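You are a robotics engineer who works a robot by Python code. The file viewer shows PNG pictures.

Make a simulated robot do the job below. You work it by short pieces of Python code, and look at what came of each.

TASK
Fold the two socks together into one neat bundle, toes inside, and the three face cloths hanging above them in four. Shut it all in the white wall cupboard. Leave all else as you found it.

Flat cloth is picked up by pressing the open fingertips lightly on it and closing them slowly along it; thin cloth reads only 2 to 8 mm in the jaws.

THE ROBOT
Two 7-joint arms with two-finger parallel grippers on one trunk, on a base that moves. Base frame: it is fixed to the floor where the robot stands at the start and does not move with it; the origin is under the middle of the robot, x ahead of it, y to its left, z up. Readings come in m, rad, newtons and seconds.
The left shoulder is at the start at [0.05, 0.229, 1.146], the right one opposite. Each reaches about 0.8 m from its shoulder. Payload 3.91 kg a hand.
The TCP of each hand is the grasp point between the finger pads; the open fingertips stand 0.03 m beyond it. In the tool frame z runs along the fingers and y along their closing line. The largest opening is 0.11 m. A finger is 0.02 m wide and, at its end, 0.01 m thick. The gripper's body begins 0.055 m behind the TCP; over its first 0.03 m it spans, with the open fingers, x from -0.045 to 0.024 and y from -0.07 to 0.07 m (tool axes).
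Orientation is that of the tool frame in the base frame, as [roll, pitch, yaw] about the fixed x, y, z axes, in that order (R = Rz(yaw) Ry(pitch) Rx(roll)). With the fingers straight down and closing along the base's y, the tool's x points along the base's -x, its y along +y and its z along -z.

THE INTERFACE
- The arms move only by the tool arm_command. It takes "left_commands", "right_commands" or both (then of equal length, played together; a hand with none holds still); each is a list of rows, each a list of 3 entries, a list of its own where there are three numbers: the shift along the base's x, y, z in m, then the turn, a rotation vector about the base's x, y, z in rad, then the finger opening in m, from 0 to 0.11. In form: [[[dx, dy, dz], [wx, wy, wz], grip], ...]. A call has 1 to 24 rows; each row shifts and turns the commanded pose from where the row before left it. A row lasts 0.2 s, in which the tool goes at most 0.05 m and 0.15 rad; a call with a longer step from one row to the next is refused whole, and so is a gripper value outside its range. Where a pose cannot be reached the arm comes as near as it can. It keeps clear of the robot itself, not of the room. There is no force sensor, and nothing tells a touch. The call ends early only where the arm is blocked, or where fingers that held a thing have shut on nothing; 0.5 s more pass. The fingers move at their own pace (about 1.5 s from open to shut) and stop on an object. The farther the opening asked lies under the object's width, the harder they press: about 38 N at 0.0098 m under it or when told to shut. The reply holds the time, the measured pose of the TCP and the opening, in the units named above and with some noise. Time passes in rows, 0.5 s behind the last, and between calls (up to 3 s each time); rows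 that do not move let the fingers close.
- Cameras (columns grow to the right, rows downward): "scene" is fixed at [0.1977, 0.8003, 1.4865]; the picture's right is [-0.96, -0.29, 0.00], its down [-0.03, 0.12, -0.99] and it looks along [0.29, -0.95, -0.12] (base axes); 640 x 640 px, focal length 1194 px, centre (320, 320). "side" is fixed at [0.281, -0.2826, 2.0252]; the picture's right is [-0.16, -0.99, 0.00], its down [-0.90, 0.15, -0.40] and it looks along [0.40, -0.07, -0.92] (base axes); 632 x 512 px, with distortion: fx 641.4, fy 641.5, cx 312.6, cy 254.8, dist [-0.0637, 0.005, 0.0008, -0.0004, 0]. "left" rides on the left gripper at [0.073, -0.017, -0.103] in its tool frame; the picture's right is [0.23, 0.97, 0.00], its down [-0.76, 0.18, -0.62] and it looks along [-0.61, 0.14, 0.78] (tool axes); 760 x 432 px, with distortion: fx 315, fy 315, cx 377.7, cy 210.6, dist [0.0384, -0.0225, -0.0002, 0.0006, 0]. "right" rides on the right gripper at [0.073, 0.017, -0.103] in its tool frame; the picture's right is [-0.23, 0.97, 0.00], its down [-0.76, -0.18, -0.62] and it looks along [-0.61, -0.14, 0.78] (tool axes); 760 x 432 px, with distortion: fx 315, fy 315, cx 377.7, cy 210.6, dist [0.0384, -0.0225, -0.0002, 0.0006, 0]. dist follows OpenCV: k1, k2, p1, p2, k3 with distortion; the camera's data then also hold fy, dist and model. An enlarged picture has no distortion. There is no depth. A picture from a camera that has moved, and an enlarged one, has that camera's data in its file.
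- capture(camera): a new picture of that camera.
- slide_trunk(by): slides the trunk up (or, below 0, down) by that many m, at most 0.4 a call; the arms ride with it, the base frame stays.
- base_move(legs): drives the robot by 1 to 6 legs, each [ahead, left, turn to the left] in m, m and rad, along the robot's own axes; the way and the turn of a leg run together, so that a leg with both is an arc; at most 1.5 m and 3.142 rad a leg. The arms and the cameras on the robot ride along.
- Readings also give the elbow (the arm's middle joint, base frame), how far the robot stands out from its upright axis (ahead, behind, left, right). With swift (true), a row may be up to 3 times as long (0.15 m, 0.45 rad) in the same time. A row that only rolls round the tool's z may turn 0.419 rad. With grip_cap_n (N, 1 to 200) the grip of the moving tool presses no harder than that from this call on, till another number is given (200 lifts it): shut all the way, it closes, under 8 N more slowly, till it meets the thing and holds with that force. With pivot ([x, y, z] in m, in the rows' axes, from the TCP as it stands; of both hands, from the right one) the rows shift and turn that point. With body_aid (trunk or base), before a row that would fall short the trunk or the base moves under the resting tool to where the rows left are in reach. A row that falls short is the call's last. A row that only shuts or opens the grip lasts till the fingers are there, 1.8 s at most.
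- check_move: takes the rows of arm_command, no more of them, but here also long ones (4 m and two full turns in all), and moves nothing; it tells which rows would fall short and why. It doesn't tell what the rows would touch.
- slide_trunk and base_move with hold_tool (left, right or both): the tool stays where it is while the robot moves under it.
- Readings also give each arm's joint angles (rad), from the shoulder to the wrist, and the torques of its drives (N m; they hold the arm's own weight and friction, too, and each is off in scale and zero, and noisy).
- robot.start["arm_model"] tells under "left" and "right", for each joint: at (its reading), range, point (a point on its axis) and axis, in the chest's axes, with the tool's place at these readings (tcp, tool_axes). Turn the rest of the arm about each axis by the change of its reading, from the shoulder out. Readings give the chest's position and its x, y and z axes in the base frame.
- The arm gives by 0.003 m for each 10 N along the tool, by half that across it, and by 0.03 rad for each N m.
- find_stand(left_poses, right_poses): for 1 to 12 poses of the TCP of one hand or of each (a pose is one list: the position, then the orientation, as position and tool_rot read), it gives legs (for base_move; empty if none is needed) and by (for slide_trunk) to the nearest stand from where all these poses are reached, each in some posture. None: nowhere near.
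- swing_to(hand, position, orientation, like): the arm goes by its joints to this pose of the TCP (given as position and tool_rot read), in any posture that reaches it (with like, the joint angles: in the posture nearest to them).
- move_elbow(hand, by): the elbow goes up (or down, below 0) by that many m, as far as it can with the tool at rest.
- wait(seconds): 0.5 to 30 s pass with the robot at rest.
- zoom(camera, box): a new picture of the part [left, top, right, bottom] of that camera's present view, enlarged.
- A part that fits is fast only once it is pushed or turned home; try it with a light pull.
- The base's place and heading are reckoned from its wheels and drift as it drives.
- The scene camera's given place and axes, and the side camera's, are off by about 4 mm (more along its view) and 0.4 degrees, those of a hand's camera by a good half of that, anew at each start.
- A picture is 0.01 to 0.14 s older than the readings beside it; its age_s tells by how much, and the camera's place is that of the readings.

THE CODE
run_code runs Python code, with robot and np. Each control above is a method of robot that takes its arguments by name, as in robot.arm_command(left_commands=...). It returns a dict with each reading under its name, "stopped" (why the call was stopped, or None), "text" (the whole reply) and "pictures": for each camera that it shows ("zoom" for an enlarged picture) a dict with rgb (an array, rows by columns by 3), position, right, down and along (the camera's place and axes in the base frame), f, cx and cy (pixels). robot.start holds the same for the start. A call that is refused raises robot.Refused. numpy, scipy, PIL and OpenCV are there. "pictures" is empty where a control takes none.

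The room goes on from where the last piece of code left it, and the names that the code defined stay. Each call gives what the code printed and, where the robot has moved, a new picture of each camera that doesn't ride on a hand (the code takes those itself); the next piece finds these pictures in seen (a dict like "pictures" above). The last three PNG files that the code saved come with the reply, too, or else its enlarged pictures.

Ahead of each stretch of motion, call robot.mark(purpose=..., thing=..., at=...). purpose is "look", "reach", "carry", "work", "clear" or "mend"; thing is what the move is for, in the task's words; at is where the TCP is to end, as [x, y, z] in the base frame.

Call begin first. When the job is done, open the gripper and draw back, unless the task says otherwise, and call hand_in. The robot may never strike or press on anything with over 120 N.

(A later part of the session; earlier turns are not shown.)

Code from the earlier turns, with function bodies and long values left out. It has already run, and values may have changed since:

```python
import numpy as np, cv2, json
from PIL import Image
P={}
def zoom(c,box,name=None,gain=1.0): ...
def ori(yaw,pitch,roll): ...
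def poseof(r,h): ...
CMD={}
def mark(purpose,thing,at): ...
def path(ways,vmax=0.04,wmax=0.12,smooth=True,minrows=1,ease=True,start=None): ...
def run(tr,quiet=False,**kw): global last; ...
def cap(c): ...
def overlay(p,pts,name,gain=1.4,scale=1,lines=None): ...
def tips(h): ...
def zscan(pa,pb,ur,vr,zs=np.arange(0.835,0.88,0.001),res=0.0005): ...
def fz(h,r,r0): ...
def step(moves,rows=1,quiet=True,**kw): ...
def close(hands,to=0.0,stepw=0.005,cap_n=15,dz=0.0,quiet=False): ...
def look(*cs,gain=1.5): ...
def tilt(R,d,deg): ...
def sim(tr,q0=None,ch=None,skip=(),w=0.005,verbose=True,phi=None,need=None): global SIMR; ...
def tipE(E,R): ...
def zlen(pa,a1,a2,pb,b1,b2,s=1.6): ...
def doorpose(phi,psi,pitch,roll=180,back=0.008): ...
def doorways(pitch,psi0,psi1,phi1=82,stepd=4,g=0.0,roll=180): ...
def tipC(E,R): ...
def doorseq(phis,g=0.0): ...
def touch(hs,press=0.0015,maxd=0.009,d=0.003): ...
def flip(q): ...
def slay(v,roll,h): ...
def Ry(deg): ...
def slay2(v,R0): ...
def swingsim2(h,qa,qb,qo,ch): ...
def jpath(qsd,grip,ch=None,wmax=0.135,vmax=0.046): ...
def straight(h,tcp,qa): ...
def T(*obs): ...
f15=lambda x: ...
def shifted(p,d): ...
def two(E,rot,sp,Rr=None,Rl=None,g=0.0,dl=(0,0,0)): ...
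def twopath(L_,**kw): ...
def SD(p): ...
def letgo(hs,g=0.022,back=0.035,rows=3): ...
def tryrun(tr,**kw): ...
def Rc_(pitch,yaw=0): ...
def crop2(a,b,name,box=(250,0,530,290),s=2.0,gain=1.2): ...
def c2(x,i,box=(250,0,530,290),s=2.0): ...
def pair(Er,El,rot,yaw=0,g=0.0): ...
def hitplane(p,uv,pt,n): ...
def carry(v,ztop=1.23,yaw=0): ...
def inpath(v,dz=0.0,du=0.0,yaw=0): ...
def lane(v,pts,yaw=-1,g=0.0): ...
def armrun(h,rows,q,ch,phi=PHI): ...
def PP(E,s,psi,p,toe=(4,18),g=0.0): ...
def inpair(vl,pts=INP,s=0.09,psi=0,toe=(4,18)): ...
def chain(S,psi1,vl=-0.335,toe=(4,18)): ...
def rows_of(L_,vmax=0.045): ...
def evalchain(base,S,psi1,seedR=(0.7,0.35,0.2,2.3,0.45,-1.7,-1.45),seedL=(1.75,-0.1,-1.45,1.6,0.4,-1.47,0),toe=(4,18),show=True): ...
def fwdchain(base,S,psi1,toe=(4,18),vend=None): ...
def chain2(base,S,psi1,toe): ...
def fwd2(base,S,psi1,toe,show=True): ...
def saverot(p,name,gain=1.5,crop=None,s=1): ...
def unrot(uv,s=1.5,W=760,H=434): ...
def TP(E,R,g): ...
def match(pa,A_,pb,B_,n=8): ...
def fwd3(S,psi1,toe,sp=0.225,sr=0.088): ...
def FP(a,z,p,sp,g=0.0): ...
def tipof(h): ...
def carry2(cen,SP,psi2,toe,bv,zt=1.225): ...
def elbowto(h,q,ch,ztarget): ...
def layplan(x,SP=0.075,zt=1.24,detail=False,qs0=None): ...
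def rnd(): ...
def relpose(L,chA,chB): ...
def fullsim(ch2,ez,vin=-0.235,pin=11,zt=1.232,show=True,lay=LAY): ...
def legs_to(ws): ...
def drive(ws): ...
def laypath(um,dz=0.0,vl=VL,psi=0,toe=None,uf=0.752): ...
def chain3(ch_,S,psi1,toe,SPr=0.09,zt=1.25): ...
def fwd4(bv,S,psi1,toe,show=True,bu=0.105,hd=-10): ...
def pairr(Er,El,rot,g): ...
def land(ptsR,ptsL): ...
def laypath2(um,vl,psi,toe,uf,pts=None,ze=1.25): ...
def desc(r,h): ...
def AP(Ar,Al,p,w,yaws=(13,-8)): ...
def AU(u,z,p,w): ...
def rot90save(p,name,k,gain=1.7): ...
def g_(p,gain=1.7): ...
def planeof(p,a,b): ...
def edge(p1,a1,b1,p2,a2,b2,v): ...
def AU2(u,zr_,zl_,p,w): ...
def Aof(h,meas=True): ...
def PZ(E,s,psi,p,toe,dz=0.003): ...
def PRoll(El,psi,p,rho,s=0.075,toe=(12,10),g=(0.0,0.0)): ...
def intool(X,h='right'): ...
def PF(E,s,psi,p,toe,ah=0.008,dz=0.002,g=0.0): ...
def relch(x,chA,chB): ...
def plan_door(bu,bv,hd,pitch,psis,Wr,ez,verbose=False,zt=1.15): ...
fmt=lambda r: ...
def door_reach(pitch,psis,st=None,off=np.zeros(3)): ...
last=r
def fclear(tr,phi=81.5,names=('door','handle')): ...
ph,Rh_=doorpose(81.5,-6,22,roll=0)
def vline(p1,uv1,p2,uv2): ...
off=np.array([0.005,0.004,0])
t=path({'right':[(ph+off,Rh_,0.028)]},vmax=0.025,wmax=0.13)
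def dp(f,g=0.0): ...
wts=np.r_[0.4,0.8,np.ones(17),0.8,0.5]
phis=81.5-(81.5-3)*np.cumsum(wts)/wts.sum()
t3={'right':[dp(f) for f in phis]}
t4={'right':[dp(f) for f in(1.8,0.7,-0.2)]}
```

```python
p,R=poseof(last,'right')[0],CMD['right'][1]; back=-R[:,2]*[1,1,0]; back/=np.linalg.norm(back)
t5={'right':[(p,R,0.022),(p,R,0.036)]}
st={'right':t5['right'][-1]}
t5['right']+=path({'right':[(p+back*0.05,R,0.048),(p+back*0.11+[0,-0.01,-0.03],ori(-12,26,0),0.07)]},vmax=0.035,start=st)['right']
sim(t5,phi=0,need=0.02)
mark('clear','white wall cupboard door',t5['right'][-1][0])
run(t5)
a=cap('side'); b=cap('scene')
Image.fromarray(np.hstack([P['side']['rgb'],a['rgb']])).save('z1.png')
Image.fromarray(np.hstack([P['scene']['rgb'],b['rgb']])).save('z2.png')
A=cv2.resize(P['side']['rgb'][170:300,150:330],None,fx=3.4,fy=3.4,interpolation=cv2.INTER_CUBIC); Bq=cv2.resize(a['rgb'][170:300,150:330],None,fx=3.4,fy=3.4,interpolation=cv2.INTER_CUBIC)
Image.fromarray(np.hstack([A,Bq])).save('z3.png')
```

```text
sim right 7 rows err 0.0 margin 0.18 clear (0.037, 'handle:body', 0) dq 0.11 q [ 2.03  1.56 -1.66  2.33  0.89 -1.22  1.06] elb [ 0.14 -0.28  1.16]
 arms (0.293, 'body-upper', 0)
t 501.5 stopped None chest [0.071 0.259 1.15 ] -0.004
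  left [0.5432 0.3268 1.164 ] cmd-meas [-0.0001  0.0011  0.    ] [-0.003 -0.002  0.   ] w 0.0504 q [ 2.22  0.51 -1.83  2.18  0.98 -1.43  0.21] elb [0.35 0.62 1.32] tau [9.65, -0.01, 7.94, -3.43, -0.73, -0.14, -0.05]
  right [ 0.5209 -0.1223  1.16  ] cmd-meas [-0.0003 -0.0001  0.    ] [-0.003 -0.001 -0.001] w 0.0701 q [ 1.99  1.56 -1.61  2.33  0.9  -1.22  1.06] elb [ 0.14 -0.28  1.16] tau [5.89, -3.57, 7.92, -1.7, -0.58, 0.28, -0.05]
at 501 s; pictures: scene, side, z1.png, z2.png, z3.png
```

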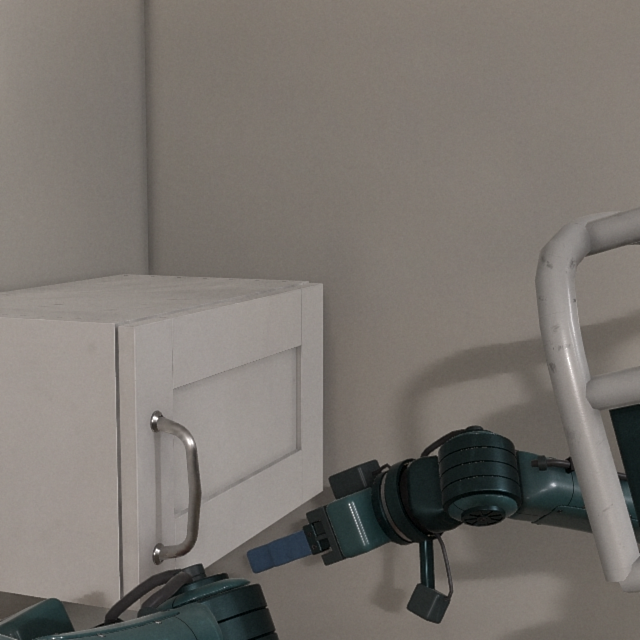

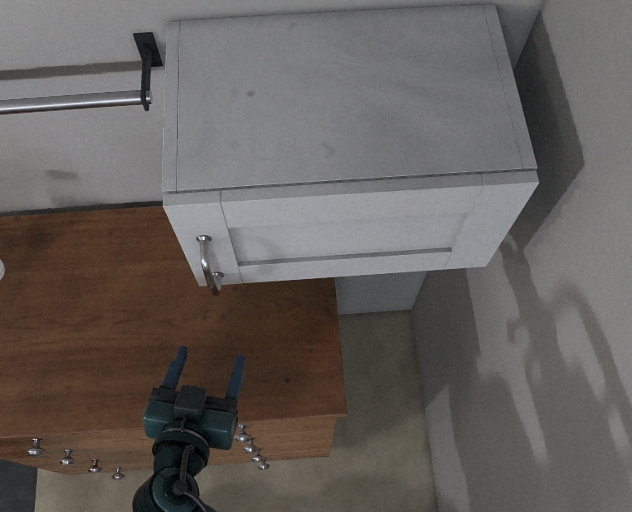

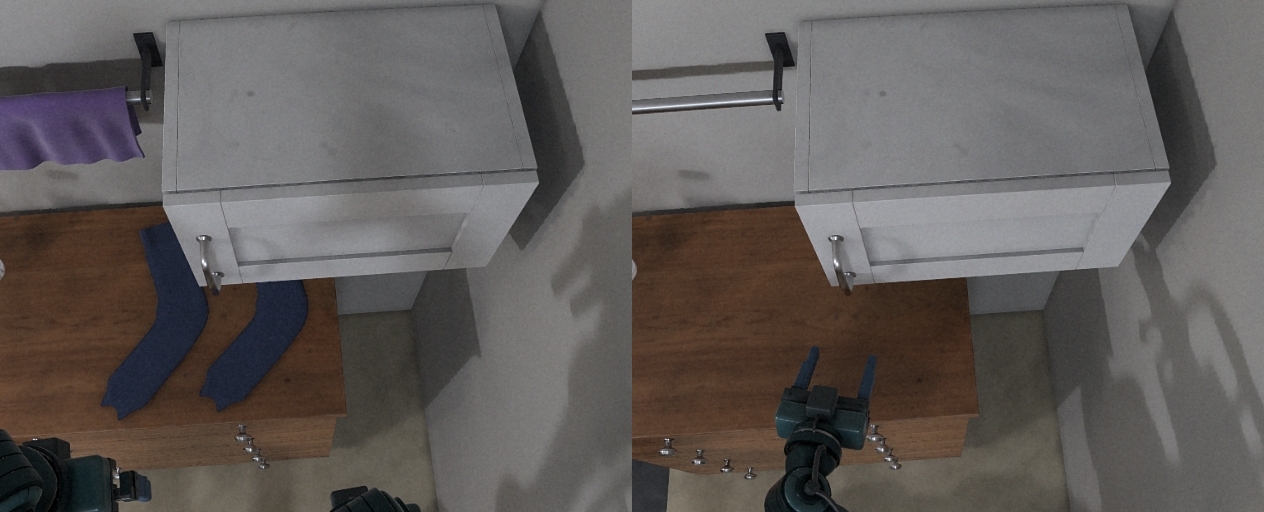

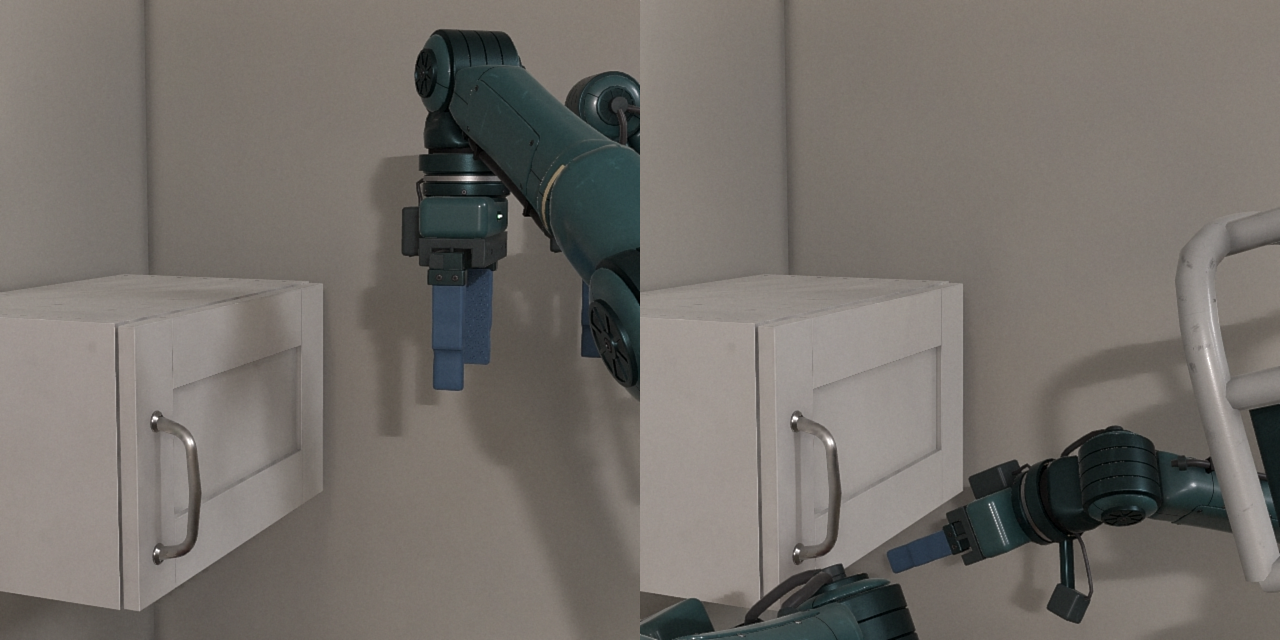

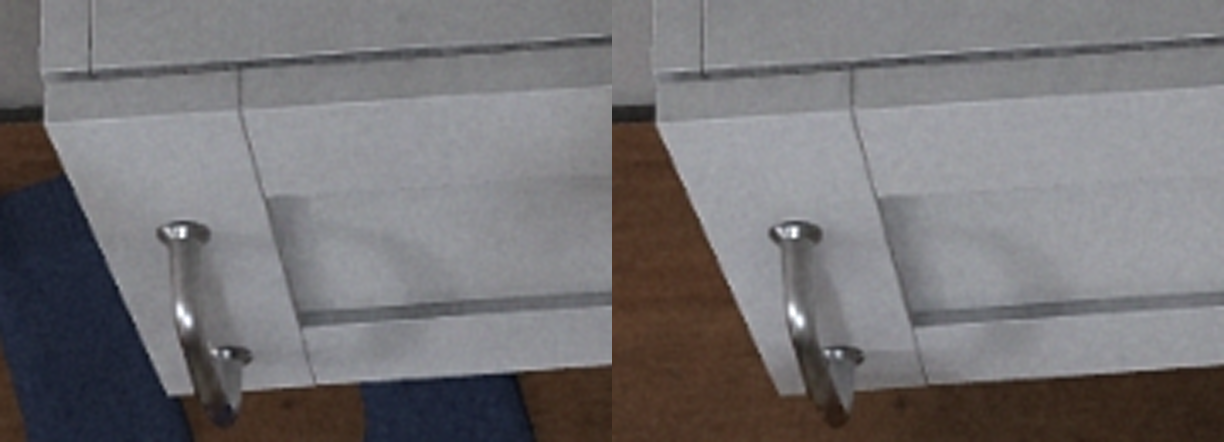

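Request:
hand_in()

```text
Handed in.
```

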